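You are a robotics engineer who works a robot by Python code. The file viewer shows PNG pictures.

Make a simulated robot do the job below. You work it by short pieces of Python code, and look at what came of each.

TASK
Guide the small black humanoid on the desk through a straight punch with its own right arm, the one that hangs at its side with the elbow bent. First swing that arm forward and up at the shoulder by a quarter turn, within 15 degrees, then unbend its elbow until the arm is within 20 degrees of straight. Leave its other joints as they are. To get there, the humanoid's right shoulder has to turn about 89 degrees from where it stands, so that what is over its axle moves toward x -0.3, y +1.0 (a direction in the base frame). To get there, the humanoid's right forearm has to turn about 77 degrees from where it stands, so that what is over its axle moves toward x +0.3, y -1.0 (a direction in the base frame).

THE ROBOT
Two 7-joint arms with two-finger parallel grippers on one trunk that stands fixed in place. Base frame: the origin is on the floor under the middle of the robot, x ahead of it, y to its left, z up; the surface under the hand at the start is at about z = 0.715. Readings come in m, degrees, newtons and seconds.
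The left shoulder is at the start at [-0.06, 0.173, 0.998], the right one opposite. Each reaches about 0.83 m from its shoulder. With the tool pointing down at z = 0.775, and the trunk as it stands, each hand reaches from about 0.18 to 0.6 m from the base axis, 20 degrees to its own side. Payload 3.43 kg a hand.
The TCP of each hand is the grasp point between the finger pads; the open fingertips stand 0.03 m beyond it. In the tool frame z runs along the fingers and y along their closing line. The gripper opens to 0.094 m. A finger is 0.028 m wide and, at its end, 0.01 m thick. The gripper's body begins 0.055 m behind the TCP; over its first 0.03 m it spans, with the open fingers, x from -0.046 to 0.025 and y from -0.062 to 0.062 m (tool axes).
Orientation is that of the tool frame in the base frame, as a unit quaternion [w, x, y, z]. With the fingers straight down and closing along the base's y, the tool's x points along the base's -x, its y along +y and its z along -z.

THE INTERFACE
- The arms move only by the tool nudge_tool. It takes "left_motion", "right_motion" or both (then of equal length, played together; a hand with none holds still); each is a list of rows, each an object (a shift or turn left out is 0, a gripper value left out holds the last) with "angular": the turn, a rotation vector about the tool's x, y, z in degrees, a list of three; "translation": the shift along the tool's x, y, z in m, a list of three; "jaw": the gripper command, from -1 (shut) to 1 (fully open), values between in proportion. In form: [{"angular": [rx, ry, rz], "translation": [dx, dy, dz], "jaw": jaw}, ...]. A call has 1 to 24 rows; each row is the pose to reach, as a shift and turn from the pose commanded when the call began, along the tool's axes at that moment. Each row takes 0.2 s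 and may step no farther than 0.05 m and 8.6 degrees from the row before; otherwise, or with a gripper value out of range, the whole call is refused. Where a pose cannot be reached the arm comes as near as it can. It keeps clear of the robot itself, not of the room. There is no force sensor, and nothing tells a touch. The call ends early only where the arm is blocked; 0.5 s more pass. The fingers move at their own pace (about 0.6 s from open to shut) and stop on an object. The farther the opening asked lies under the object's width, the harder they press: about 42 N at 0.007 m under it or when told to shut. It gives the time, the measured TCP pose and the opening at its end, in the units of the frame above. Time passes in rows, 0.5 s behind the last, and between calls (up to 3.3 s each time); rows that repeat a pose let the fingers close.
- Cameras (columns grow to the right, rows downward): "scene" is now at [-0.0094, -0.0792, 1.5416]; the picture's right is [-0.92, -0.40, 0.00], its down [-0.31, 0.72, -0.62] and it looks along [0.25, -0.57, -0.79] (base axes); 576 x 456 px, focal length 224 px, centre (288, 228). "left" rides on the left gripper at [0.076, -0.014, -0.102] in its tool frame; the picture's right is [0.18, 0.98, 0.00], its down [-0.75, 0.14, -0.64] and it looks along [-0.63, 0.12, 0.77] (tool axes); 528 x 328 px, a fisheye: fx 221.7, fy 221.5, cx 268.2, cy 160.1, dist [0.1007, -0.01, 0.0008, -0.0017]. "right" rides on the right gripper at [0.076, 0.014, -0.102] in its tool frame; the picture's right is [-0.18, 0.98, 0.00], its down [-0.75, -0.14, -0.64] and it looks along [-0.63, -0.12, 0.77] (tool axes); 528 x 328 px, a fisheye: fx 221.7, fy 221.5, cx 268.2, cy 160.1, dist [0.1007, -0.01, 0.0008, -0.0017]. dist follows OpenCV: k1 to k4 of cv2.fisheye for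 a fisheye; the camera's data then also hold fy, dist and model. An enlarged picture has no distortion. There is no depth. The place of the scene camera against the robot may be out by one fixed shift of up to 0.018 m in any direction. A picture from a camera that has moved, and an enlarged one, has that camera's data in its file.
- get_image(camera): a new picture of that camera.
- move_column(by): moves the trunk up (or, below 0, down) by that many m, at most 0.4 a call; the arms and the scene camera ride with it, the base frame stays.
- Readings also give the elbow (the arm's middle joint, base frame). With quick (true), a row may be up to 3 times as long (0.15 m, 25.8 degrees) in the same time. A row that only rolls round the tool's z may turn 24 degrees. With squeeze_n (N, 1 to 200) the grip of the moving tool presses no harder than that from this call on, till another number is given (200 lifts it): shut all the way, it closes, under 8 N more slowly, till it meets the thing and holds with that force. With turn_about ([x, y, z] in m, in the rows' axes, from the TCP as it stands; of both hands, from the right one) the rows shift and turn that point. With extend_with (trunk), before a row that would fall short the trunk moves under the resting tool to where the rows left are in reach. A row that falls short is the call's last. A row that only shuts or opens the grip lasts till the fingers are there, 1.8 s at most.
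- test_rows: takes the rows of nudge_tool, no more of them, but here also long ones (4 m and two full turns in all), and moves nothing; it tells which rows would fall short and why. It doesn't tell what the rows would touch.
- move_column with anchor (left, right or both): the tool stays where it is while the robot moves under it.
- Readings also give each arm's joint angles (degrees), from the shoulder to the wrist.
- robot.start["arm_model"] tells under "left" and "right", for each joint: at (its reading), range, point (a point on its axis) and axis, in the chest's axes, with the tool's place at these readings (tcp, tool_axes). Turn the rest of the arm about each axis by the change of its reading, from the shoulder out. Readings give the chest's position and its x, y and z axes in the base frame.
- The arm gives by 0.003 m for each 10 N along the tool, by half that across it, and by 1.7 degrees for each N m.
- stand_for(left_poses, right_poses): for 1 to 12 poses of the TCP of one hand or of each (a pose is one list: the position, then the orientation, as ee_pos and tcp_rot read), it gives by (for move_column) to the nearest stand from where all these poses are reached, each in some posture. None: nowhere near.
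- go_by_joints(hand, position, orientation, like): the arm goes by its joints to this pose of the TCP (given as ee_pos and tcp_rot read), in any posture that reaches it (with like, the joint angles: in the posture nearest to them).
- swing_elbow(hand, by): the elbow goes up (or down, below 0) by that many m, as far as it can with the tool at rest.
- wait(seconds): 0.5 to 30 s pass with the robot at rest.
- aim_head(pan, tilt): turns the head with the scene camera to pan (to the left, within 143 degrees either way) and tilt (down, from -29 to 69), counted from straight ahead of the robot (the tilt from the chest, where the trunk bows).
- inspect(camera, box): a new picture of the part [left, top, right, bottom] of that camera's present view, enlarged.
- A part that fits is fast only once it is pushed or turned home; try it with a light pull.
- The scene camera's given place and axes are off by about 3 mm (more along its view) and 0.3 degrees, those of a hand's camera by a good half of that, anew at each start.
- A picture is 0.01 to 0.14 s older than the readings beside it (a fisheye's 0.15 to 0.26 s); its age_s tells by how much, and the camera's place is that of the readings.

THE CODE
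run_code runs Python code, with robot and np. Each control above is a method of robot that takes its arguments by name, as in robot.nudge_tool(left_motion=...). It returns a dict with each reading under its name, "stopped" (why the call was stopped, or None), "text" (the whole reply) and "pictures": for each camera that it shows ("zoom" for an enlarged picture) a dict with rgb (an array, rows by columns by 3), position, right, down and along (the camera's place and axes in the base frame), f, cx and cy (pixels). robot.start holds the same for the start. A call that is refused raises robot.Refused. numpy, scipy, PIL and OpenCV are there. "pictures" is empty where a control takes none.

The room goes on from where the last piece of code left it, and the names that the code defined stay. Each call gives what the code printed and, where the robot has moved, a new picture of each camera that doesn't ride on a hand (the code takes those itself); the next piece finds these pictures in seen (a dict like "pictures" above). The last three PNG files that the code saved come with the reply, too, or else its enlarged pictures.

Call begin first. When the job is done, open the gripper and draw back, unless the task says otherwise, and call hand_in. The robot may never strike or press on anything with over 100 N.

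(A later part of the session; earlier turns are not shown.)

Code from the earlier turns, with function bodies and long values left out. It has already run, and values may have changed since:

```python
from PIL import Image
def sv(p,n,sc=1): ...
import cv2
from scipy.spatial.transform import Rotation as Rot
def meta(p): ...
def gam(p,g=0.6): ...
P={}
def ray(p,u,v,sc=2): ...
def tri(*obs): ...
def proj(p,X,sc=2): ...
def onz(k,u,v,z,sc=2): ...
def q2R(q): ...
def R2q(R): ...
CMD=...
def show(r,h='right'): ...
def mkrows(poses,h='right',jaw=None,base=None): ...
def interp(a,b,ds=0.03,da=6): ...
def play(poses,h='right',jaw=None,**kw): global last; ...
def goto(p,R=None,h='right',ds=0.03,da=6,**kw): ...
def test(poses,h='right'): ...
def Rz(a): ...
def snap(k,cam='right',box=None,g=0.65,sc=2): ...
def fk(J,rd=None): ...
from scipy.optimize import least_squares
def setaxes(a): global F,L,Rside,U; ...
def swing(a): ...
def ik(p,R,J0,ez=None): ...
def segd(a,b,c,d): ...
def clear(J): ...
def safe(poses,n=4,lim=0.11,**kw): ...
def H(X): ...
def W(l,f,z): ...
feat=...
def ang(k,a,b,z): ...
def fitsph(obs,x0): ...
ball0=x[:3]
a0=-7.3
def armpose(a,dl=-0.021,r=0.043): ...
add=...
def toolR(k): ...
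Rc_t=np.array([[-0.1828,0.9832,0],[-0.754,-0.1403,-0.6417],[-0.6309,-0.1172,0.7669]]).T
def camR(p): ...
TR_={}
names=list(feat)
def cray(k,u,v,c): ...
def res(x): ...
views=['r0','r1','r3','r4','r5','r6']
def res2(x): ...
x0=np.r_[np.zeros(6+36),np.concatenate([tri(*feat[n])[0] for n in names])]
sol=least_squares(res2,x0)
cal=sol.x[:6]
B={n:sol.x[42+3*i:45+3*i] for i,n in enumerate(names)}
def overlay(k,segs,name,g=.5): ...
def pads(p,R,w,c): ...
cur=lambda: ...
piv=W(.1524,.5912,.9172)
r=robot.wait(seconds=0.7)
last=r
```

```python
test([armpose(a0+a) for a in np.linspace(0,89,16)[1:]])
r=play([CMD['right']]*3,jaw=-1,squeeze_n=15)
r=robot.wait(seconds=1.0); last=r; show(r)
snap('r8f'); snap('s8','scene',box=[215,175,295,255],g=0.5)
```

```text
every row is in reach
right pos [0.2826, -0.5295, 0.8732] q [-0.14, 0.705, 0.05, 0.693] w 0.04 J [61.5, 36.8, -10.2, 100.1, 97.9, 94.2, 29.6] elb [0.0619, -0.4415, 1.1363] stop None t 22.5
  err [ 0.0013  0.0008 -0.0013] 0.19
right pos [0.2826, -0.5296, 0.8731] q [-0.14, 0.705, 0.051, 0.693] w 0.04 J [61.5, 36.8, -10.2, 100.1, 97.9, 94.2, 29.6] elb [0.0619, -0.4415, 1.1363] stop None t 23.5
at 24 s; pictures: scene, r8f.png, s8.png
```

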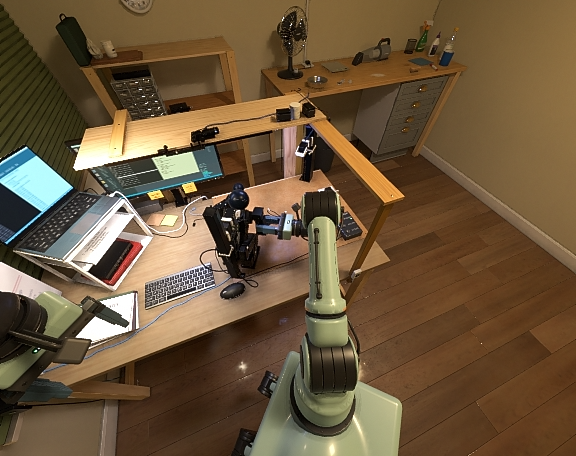

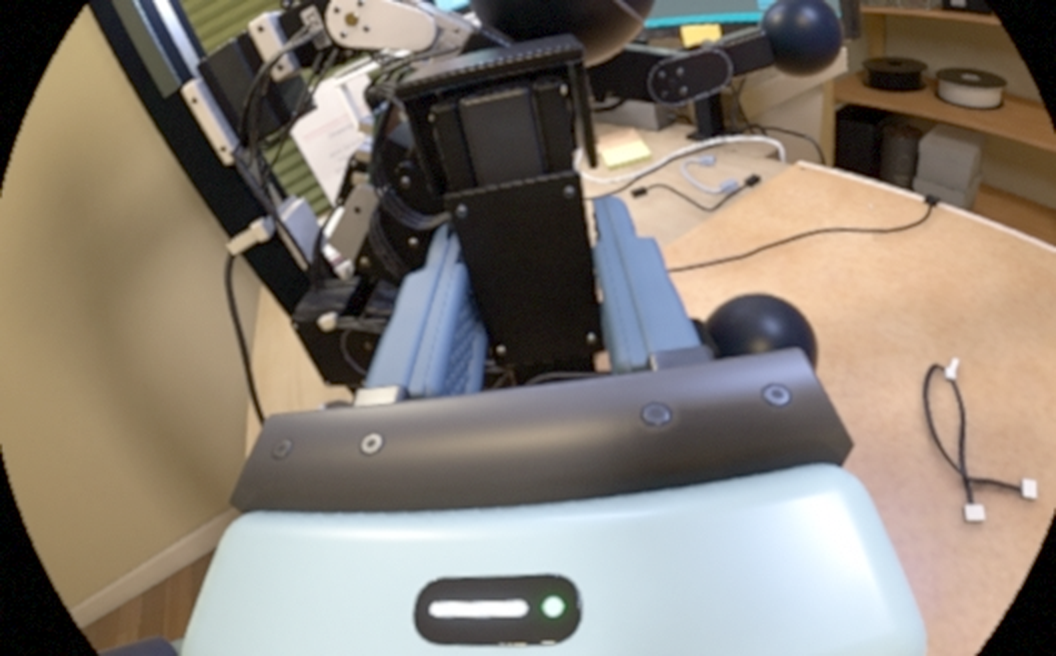

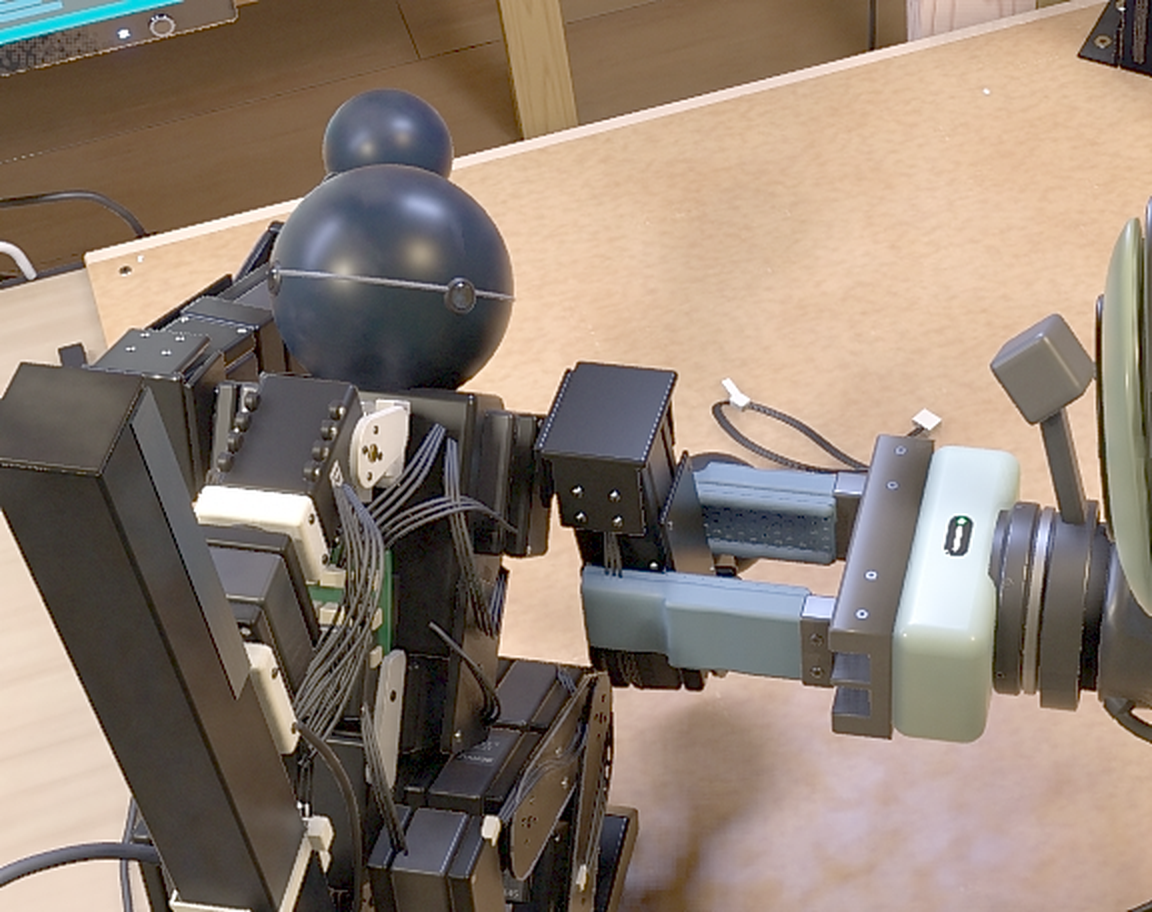

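```python
snap('r8',box=[200,70,340,210],g=0.45)
print(last['text'])
```

```text
time_s: 23.5
left_ee_pos: [0.2974, -0.0084, 1.1552]
left_tcp_rot: [0.0, 0.0, 1.0, 0.0]
left_grip_width: 0.0941
left_joint angles: [-48.2, 18.2, -2.9, 73.0, -19.3, 96.8, 43.0]
left_elbow: [0.076, 0.1827, 1.2915]
right_ee_pos: [0.2826, -0.5296, 0.8731]
right_tcp_rot: [-0.14, 0.705, 0.051, 0.693]
right_grip_width: 0.04
right_joint angles: [61.5, 36.8, -10.2, 100.1, 97.9, 94.2, 29.6]
right_elbow: [0.0619, -0.4415, 1.1363]
trunk travel left (down, up): [-0.275, 0.06]
chest position: [-0.0892, 0.0007, 1.001]
chest axes: [[0.9891, 0.0, -0.1475], [0.0, 1.0, -0.0002], [0.1475, 0.0002, 0.9891]]
head pan, tilt: [-66.4, 51.8]
at 24 s; pictures: r8.png
```

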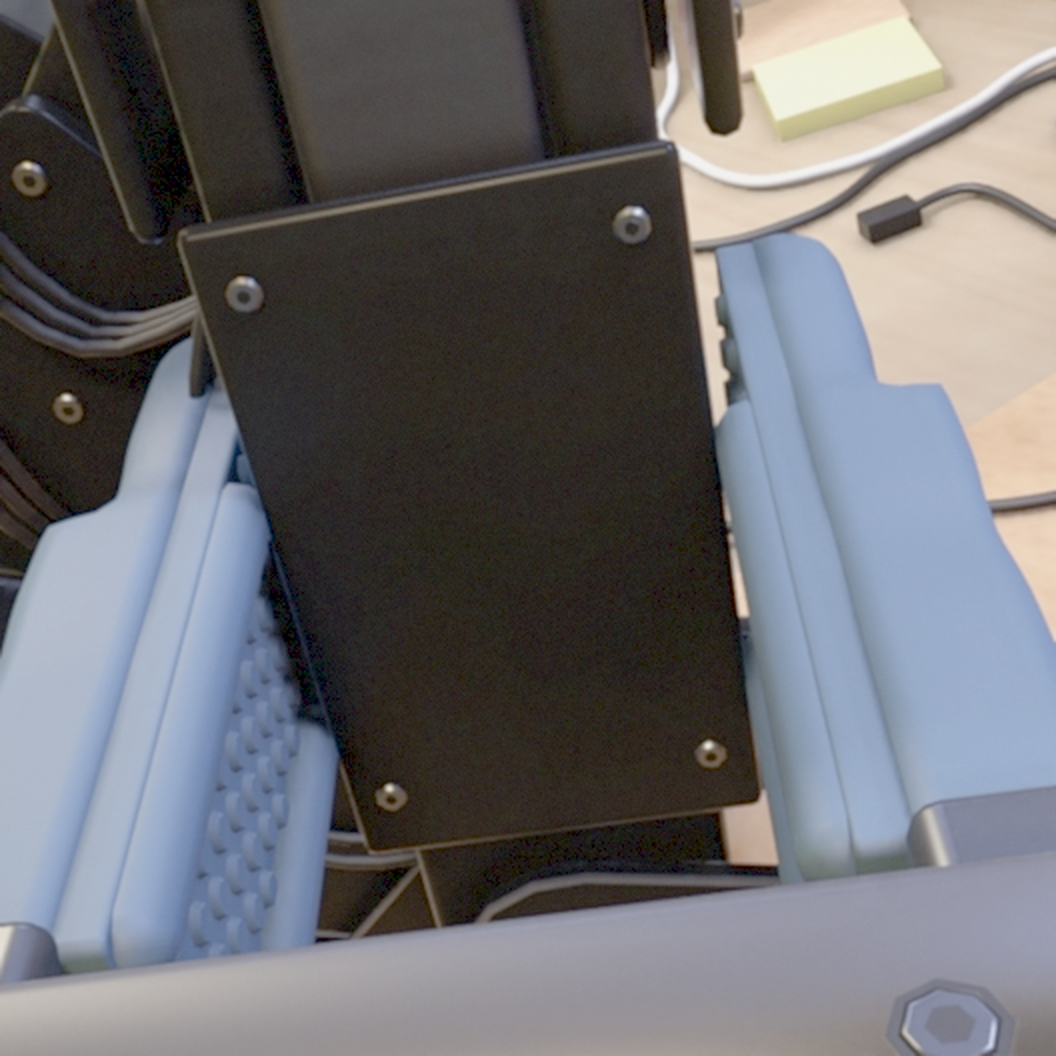

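```python
ok=safe([armpose(a0+a) for a in np.linspace(0,20,9)[1:]],n=8,lim=0.1)
r=robot.wait(seconds=0.6); last=r; show(r)
snap('r9f'); snap('s9','scene',box=[215,175,295,255],g=0.5)
```

```text
right pos [0.2845, -0.5423, 0.8764] q [-0.018, 0.685, 0.17, 0.708] w 0.0365 J [61.7, 38.0, -10.6, 96.8, 98.3, 94.5, 12.2] elb [0.0621, -0.4456, 1.132] stop None t 25.6
  err [-0.0007  0.0024  0.0011] 0.31
    {'post': [0.18, 0.161, 0.179], 'beam': [0.181, 0.174, 0.281], 'shelf': [0.37, 0.345, 0.318], 'stand': [0.288, 0.288, 0.183]}
right pos [0.2846, -0.5424, 0.8764] q [-0.018, 0.684, 0.171, 0.708] w 0.0365 J [61.7, 38.0, -10.5, 96.7, 98.3, 94.6, 12.0] elb [0.0634, -0.4416, 1.1305] stop None t 26.2
at 26 s; pictures: scene, r9f.png, s9.png
```

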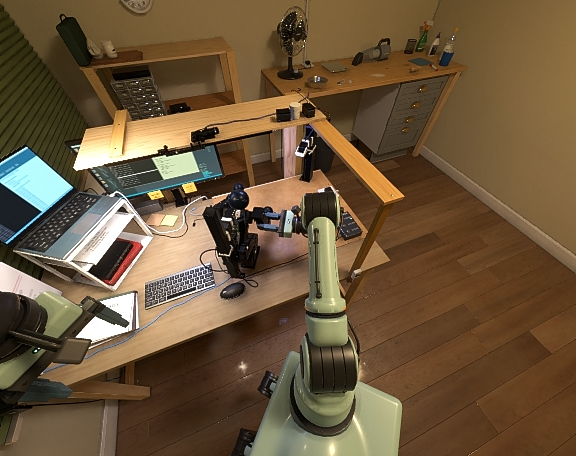

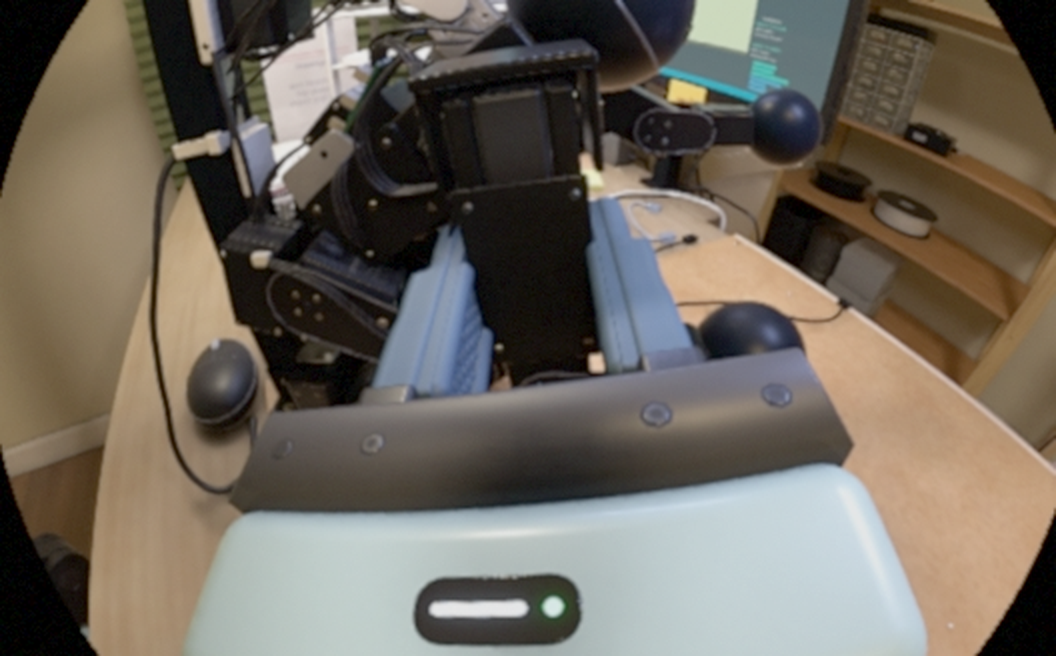

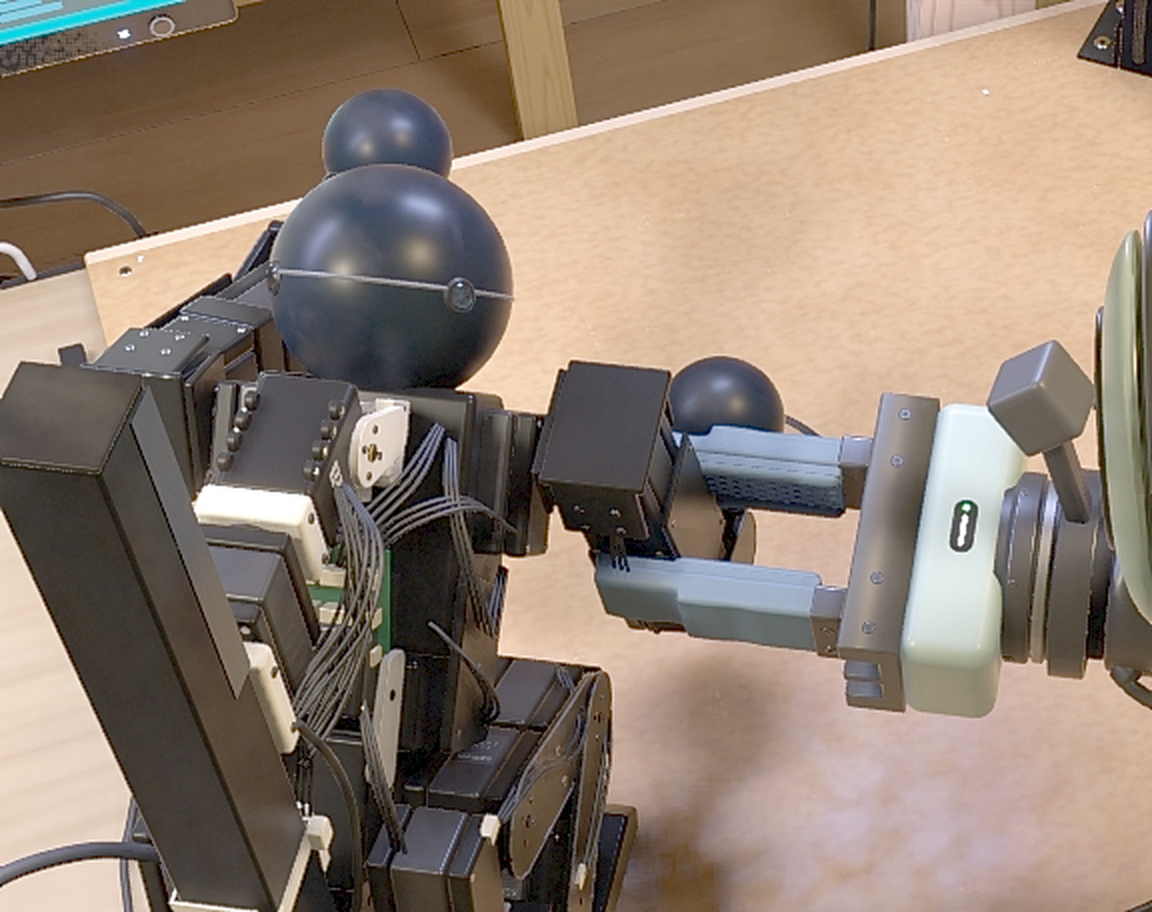

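```python
print(last['chest position'],last['chest axes'])
ok=safe([armpose(a0+a) for a in np.linspace(20,55,15)[1:]],n=7,lim=0.1)
r=robot.wait(seconds=0.6); last=r; show(r)
snap('r10f'); snap('s10','scene',box=[215,175,295,255],g=0.5)
```

```text
[-0.0897, 0.0011, 1.0009] [[0.9891, -0.0001, -0.147], [0.0, 1.0, -0.0006], [0.147, 0.0006, 0.9891]]
right pos [0.2876, -0.5541, 0.8802] q [0.087, 0.651, 0.273, 0.703] w 0.0365 J [61.7, 38.5, -11.0, 93.7, 98.4, 94.6, -2.6] elb [0.0636, -0.4427, 1.1238] stop None t 28.0
  err [-0.0009  0.0023  0.0002] 0.59
    {'post': [0.179, 0.162, 0.186], 'beam': [0.181, 0.173, 0.274], 'shelf': [0.369, 0.339, 0.309], 'stand': [0.288, 0.288, 0.193]}
right pos [0.2899, -0.5645, 0.8862] q [0.191, 0.604, 0.368, 0.681] w 0.0365 J [61.6, 38.4, -11.5, 91.3, 98.5, 94.6, -17.4] elb [0.0616, -0.4428, 1.1279] stop None t 29.8
  err [-0.0012  0.0018 -0.0021] 0.78
    {'post': [0.18, 0.163, 0.193], 'beam': [0.181, 0.171, 0.265], 'shelf': [0.369, 0.332, 0.299], 'stand': [0.287, 0.287, 0.202]}
right pos [0.29, -0.5646, 0.8863] q [0.192, 0.603, 0.369, 0.68] w 0.0365 J [61.6, 38.4, -11.5, 91.2, 98.5, 94.5, -17.5] elb [0.0616, -0.4428, 1.1279] stop None t 30.4
at 30 s; pictures: scene, r10f.png, s10.png
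```

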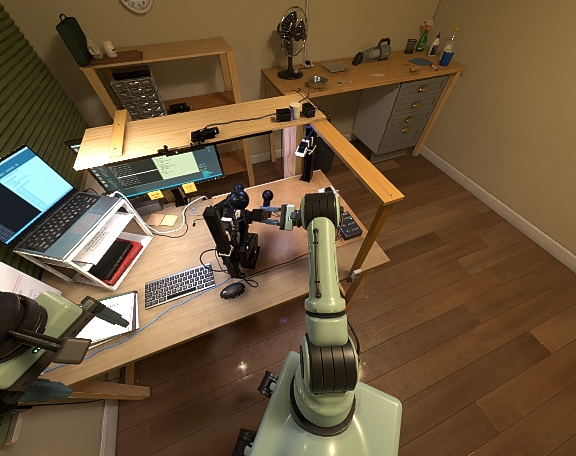

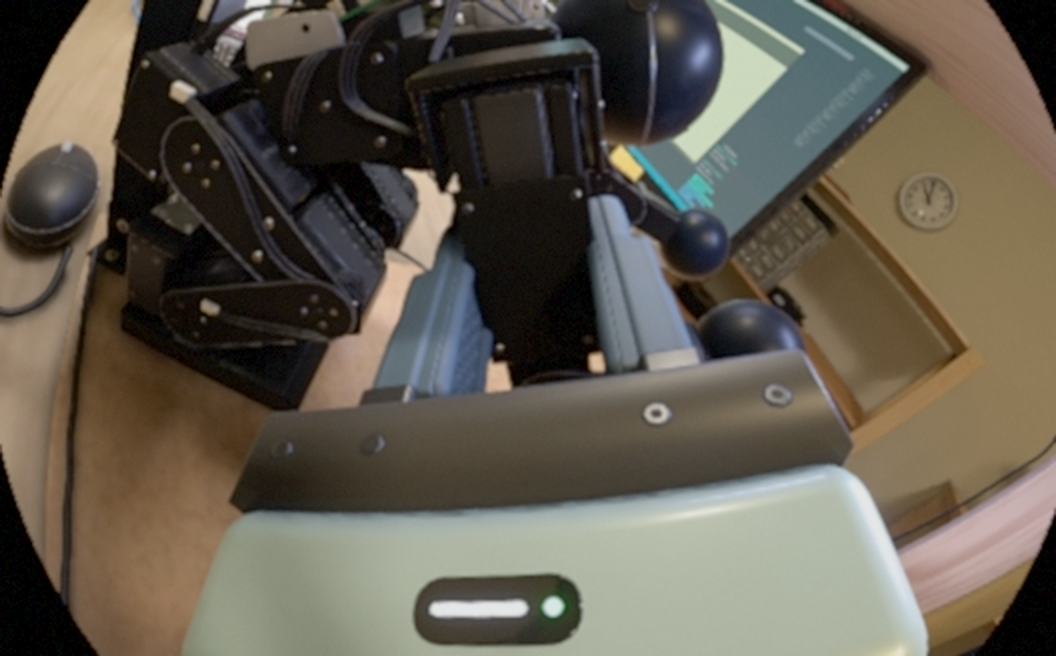

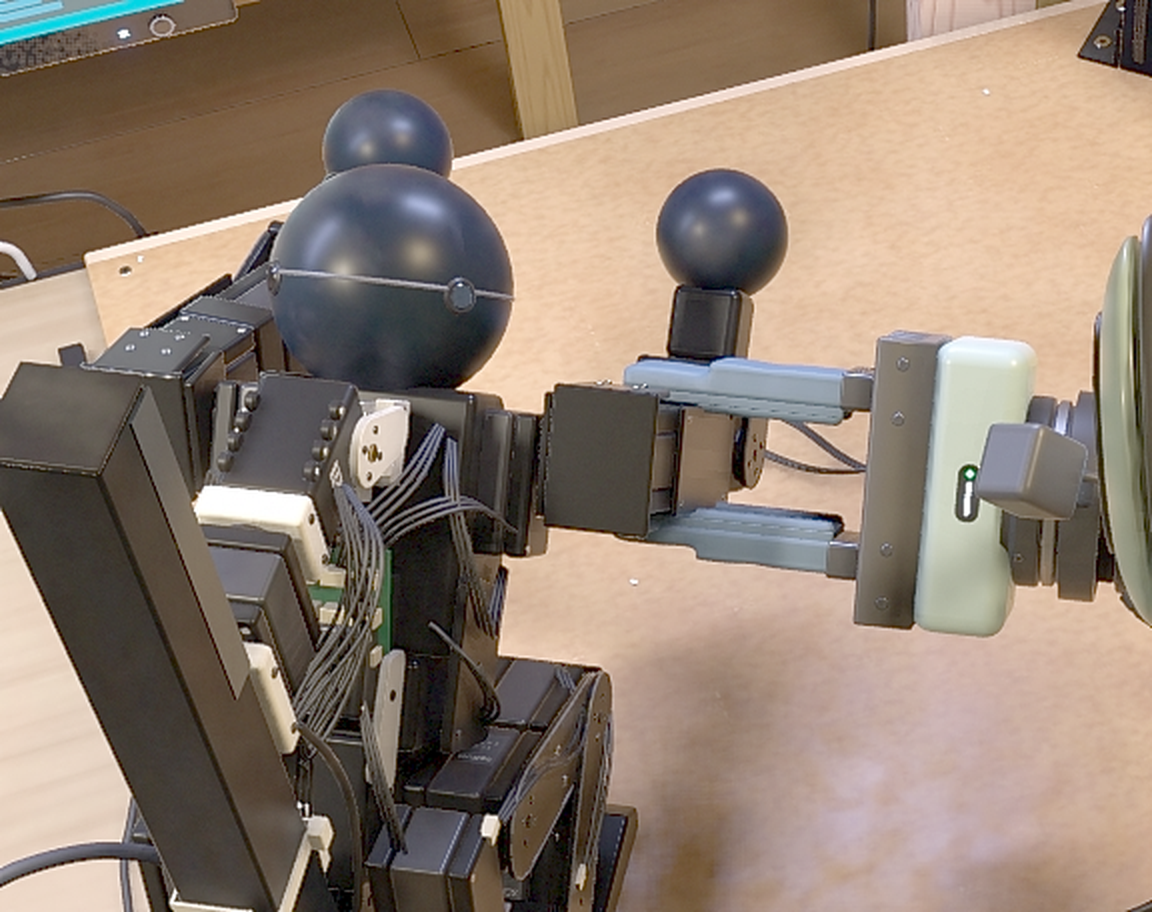

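```python
ok=safe([armpose(a0+a) for a in np.linspace(55,92,16)[1:]],n=8,lim=0.1)
r=robot.wait(seconds=0.6); last=r; show(r)
snap('r11f'); snap('r11',box=[180,0,380,200],g=0.45); snap('s11','scene',box=[215,160,295,240],g=0.5)
```

```text
right pos [0.2929, -0.5718, 0.8995] q [0.304, 0.533, 0.467, 0.636] w 0.0365 J [61.3, 37.5, -12.1, 89.7, 98.5, 94.4, -34.5] elb [0.062, -0.4394, 1.1329] stop None t 32.4
  err [-0.0003  0.0021 -0.0012] 0.82
    {'post': [0.181, 0.163, 0.198], 'beam': [0.182, 0.168, 0.252], 'shelf': [0.37, 0.324, 0.285], 'stand': [0.288, 0.288, 0.209]}
right pos [0.293, -0.5766, 0.9117] q [0.398, 0.458, 0.542, 0.582] w 0.0365 J [59.8, 36.3, -14.5, 89.6, 99.3, 95.0, -50.2] elb [0.0624, -0.4376, 1.1403] stop None t 34.3
  err [-0.001   0.0003 -0.0015] 0.66
    {'post': [0.185, 0.165, 0.2], 'beam': [0.187, 0.167, 0.238], 'shelf': [0.371, 0.316, 0.272], 'stand': [0.285, 0.285, 0.213]}
right pos [0.293, -0.5767, 0.9119] q [0.398, 0.457, 0.542, 0.582] w 0.0365 J [59.7, 36.3, -14.5, 89.6, 99.3, 95.0, -50.5] elb [0.0624, -0.4376, 1.1403] stop None t 34.9
at 35 s; pictures: scene, r11f.png, r11.png, s11.png
```

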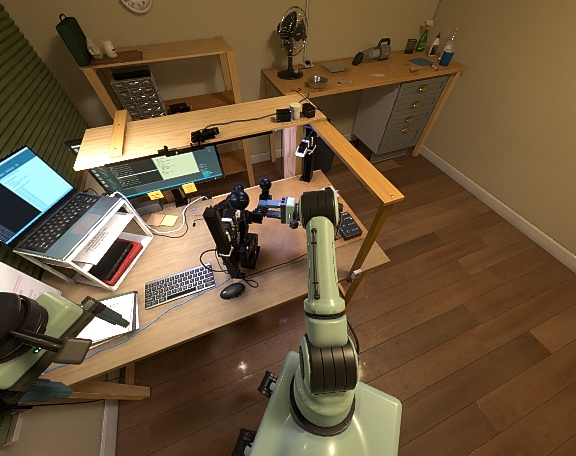

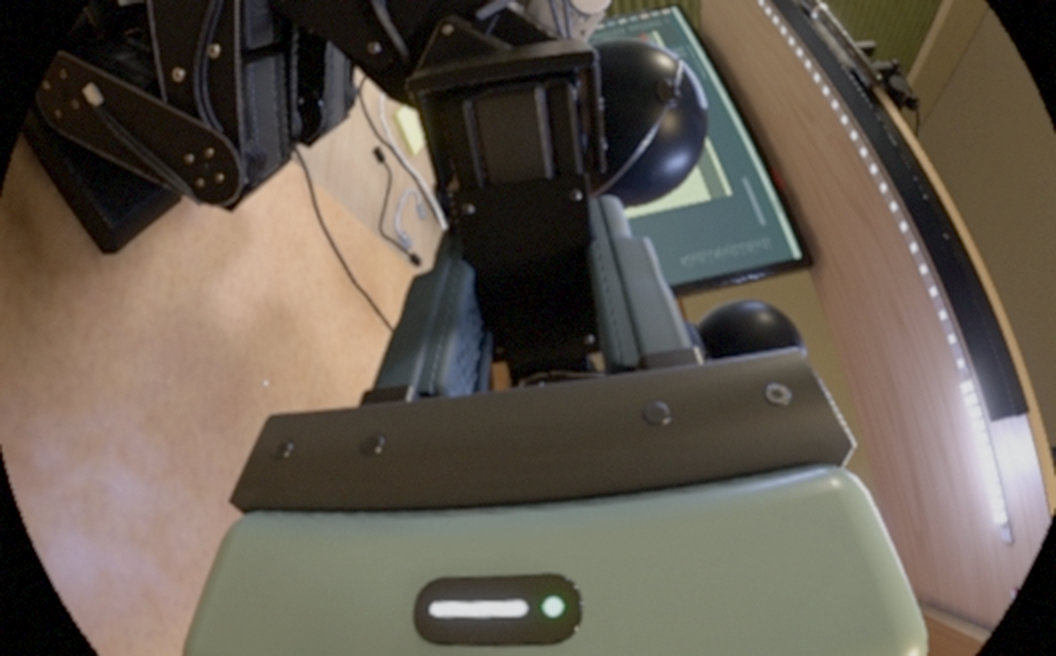

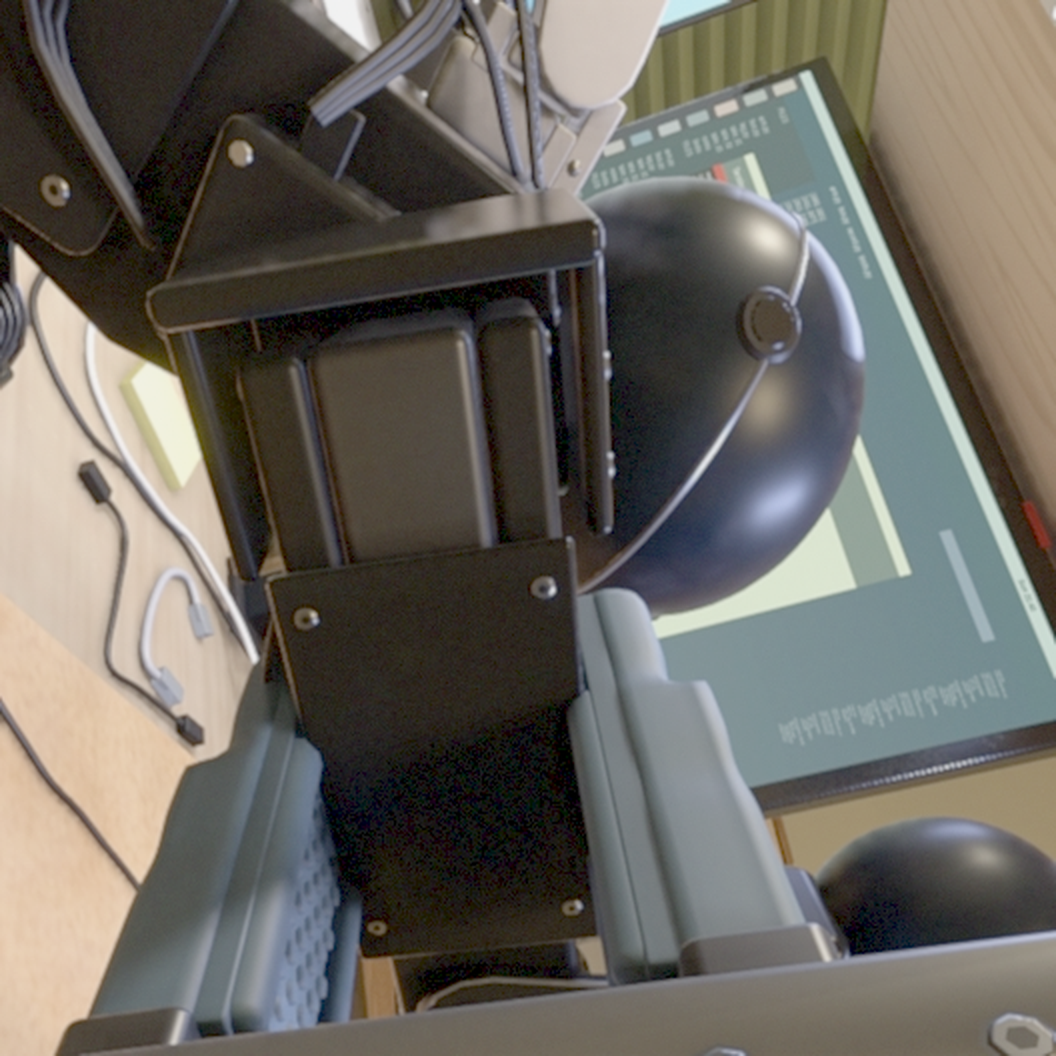

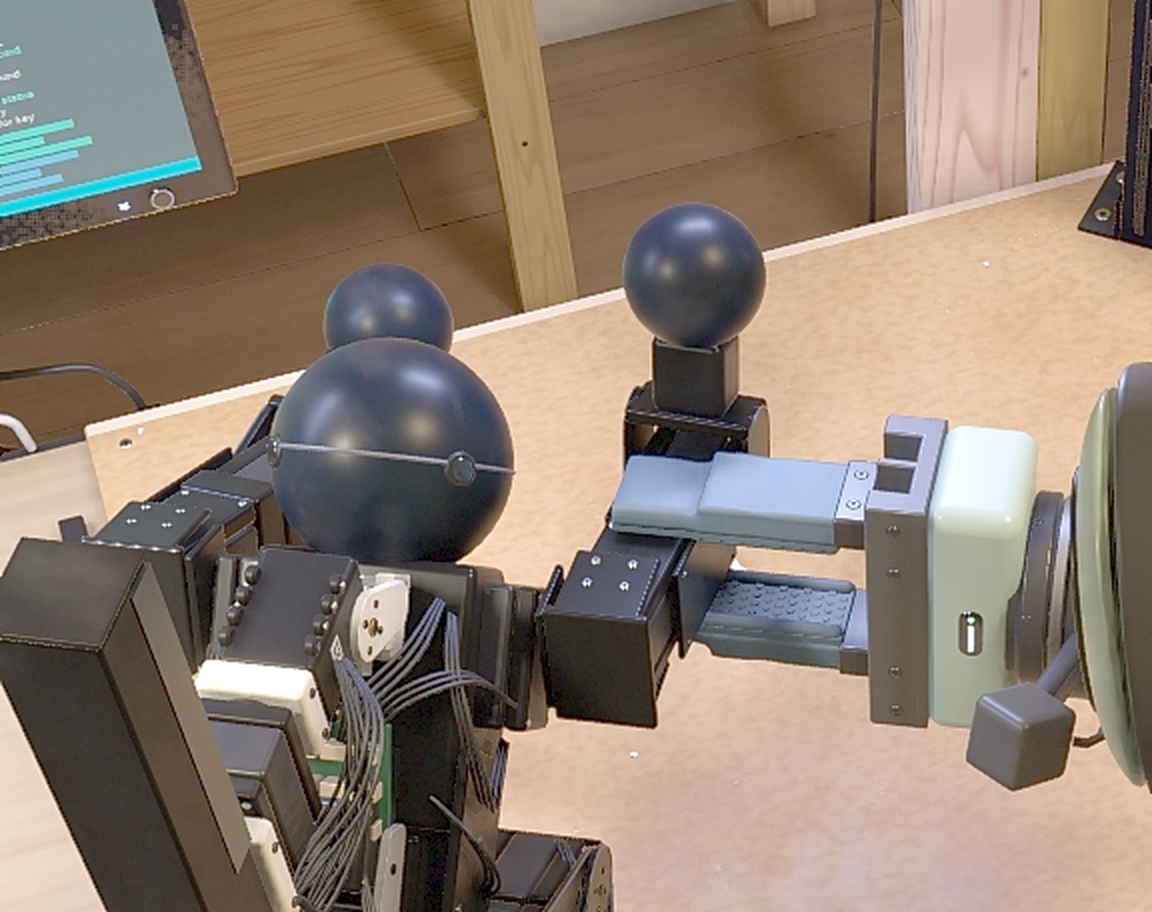

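```python
r=play([CMD['right']]*3,jaw=0.35)
r=robot.wait(seconds=0.5); last=r; show(r)
ok=safe(interp(CMD['right'],armpose(a0+92,-0.085),0.01,6),n=8,lim=0.1)
r=robot.wait(seconds=0.7); last=r
snap('r12f'); snap('r12',box=[190,0,390,200],g=0.45); snap('s12','scene',box=[215,160,295,240],g=0.5)
```

```text
right pos [0.294, -0.5768, 0.9145] q [0.403, 0.453, 0.542, 0.582] w 0.0636 J [59.8, 36.5, -14.3, 89.3, 99.7, 95.3, -50.7] elb [0.0635, -0.4373, 1.1399] stop None t 35.9
  err [-0.      0.0001  0.0013] 0.2
right pos [0.294, -0.5767, 0.9142] q [0.402, 0.452, 0.543, 0.582] w 0.0636 J [59.8, 36.5, -14.3, 89.3, 99.7, 95.3, -50.7] elb [0.0635, -0.4373, 1.1399] stop None t 36.4
right pos [0.2318, -0.593, 0.9133] q [0.403, 0.453, 0.542, 0.582] w 0.0636 J [66.2, 37.0, -16.2, 89.3, 96.1, 102.5, -51.3] elb [0.0426, -0.4492, 1.135] stop None t 38.4
  err [-0.0005  0.0008  0.0001] 0.2
    {'post': [0.16, 0.124, 0.158], 'beam': [0.162, 0.138, 0.228], 'shelf': [0.38, 0.337, 0.285], 'stand': [0.309, 0.309, 0.249]}
at 39 s; pictures: scene, r12f.png, r12.png, s12.png
```

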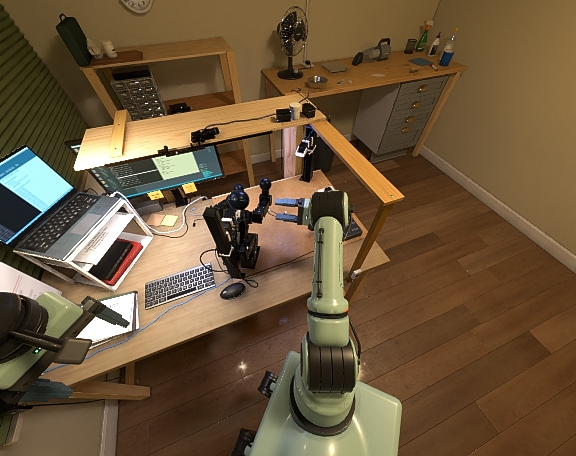

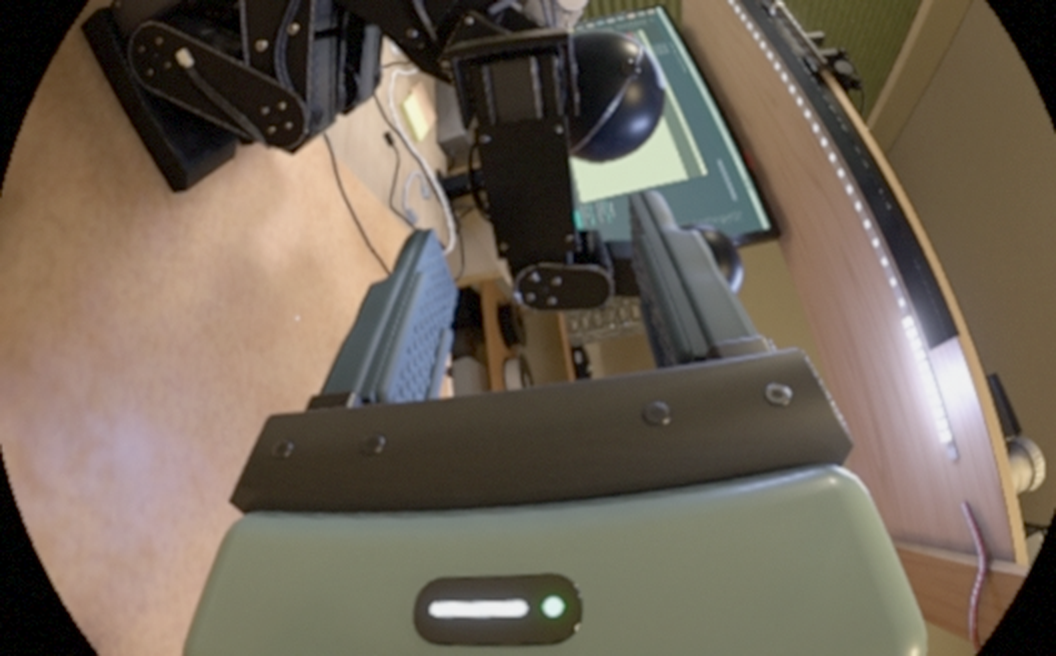

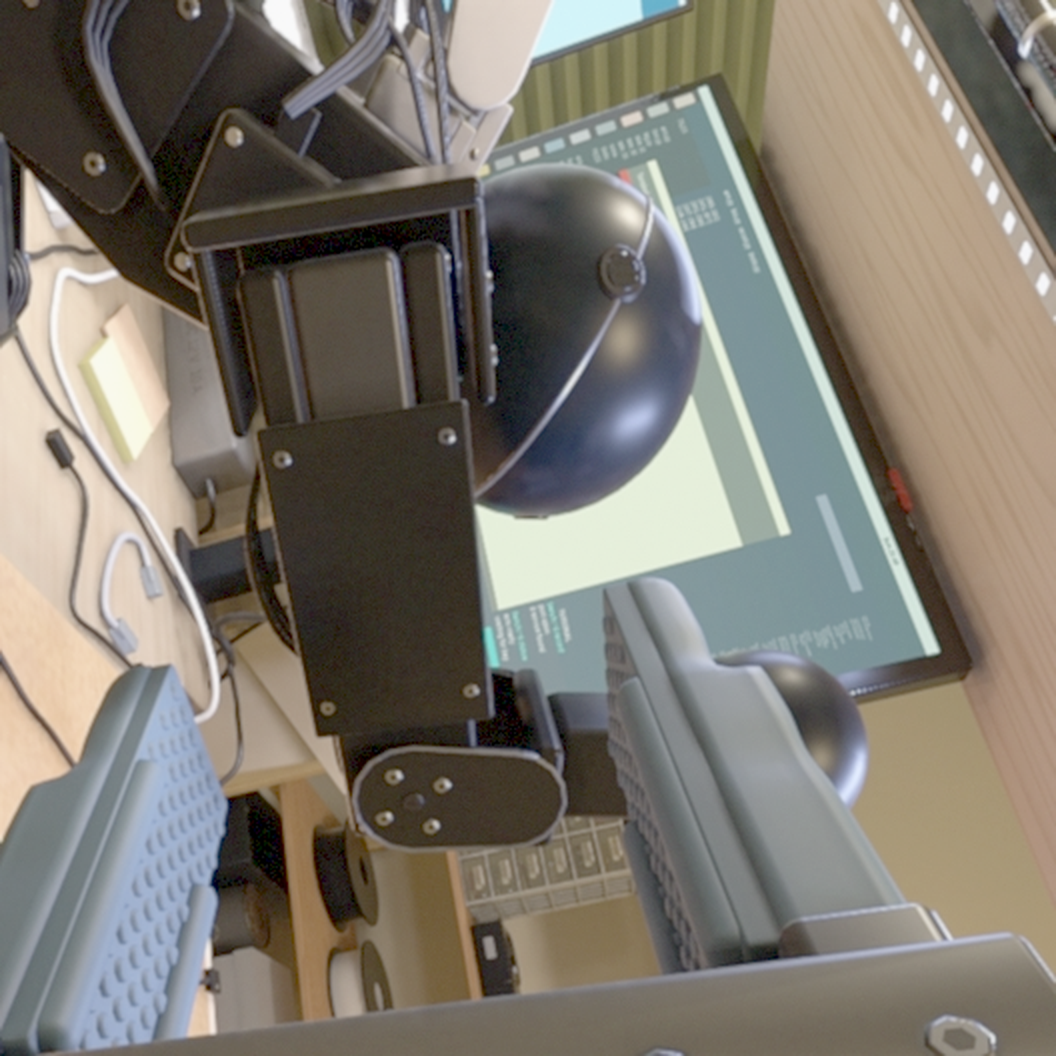

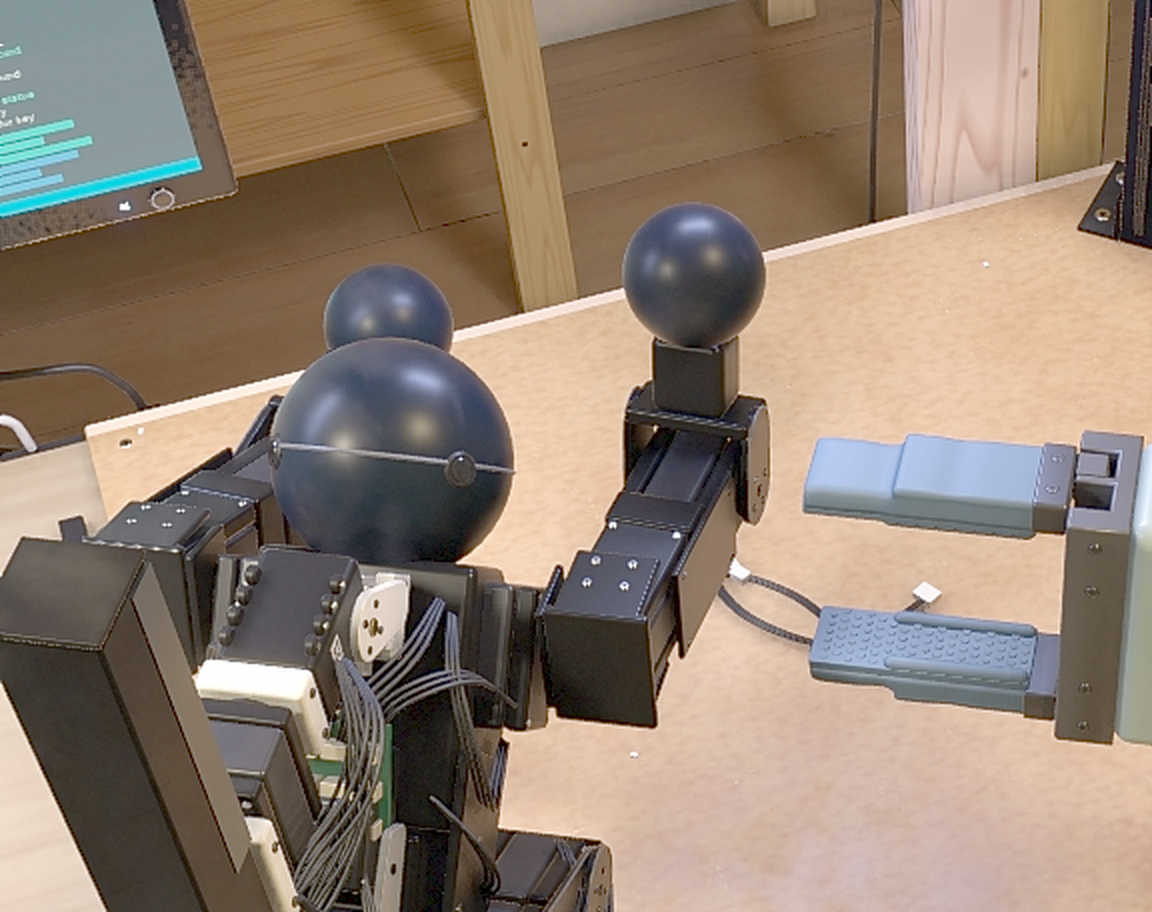

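```python
def fitsh(obs,x0=(89,0,0,0,0)):
    u0=swing(a0).apply(-U); ra=np.cross(L,u0)
    def tf(x,X):
        p=piv+x[2]*F+x[3]*U
        Xr=Rot.from_rotvec(ra*np.radians(x[1])).apply(X-piv)+piv
        return swing(x[0]).apply(Xr-p)+p+x[4]*L
    def f(x):
        out=[x[2]/.002,x[3]/.002,x[4]/.001,x[1]/5]
        for k,n,u,v in obs:
            o,d=ray(P[k],u,v); out+=list(np.cross(tf(x,B[n])-o,d)/.0005)
        return out
    r=least_squares(f,np.array(x0,float),x_scale=[1,1,.001,.001,.001]); return r.x,np.sqrt(np.mean(r.fun**2)),(lambda X:tf(r.x,X))
o12=[('r12',n,*uv) for n,uv in dict(TL=(282,459),TR=(448,436),BR=(472,691),BLs=(328,708),elbow=(414,801),e1=(394,776),e2=(443,785),e3=(385,818),e4=(431,826)).items()]
x,e,tf=fitsh(o12); print(x,e)
ball1=tf(ball0+np.array([0,0,.001])); el1=tf(B['elbow']); print(H(ball1),H(el1))
ua=swing(a0+x[0]).apply(-U); ab=np.radians(7)
E=L*np.cos(ab)+ua*np.sin(ab)
d=ball1-el1; d-=E*(d@E); print(np.linalg.norm(d),H(d)); d/=np.linalg.norm(d)
Rb=Rot.from_matrix(np.array([-d,np.cross(E,-d),E]).T)
pre=(ball1-E*0.075,Rb)
ps=interp(CMD['right'],pre,0.02,6); test(ps)
J=np.array(last['right_joint angles']); Jn,e=ik(*pre,J,1.15); print(Jn,clear(Jn),H(pre[0]),H(CMD['right'][0]))
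```

```text
[88.9186 -1.2216 -0.0001 -0.0003 -0.    ] 0.16706248993129344
[0.1442 0.6931 0.9807] [0.1242 0.6714 0.9052]
0.07832114573570984 [-0.001   0.0191  0.076 ]
every row is in reach
[  50.97     35.3652  -40.4686   83.792   112.2019  105.3658 -117.1533] {'post': [0.203, 0.146, 0.181], 'beam': [0.206, 0.123, 0.155], 'shelf': [0.37, 0.282, 0.203], 'stand': [0.271, 0.271, 0.288]} [0.0698 0.684  0.9821] [0.0674 0.634  0.9132]
at 39 s; pictures: scene
```

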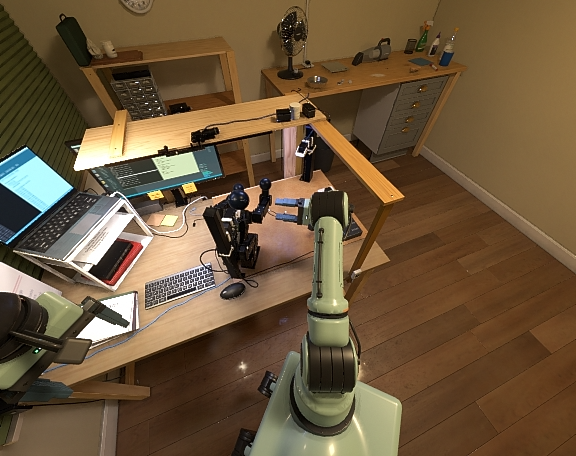

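```python
ok=safe(ps,n=4,lim=0.105,jaw=0.6)
r=robot.wait(seconds=0.7); last=r
snap('r13f'); snap('r13',box=[180,0,380,200],g=0.45); snap('s13','scene',box=[235,150,345,260],g=0.6)
```

```text
right pos [0.2382, -0.6067, 0.9318] q [0.514, 0.349, 0.623, 0.475] w 0.0757 J [65.7, 34.6, -16.9, 88.4, 97.2, 100.2, -70.8] elb [0.0409, -0.4429, 1.1467] stop None t 40.5
  err [ 0.0015  0.0007 -0.0011] 0.22
    {'post': [0.163, 0.125, 0.164], 'beam': [0.166, 0.13, 0.204], 'shelf': [0.384, 0.323, 0.262], 'stand': [0.31, 0.31, 0.259]}
right pos [0.244, -0.6211, 0.9531] q [0.601, 0.23, 0.682, 0.348] w 0.0757 J [65.2, 32.6, -17.6, 86.8, 98.6, 98.1, -90.2] elb [0.0373, -0.4388, 1.1579] stop None t 42.0
  err [ 0.0028 -0.0001  0.0005] 0.29
    {'post': [0.166, 0.126, 0.172], 'beam': [0.17, 0.121, 0.181], 'shelf': [0.388, 0.306, 0.237], 'stand': [0.312, 0.312, 0.27]}
right pos [0.2466, -0.6355, 0.972] q [0.666, 0.102, 0.708, 0.21] w 0.0757 J [65.0, 31.5, -17.9, 85.0, 100.8, 96.8, -110.1] elb [0.0403, -0.4326, 1.1669] stop None t 43.5
  err [ 0.001  -0.0009 -0.0002] 0.13
    {'post': [0.168, 0.127, 0.178], 'beam': [0.172, 0.114, 0.164], 'shelf': [0.391, 0.29, 0.215], 'stand': [0.313, 0.313, 0.282]}
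right pos [0.2488, -0.6416, 0.9835] q [0.687, 0.035, 0.713, 0.137] w 0.0757 J [64.9, 30.9, -18.2, 83.9, 101.6, 96.2, -119.9] elb [0.0372, -0.4327, 1.1688] stop None t 44.6
  err [ 0.001  -0.0002  0.0014] 0.11
    {'post': [0.169, 0.127, 0.181], 'beam': [0.174, 0.109, 0.154], 'shelf': [0.393, 0.281, 0.203], 'stand': [0.314, 0.314, 0.287]}
at 45 s; pictures: scene, r13f.png, r13.png, s13.png
```

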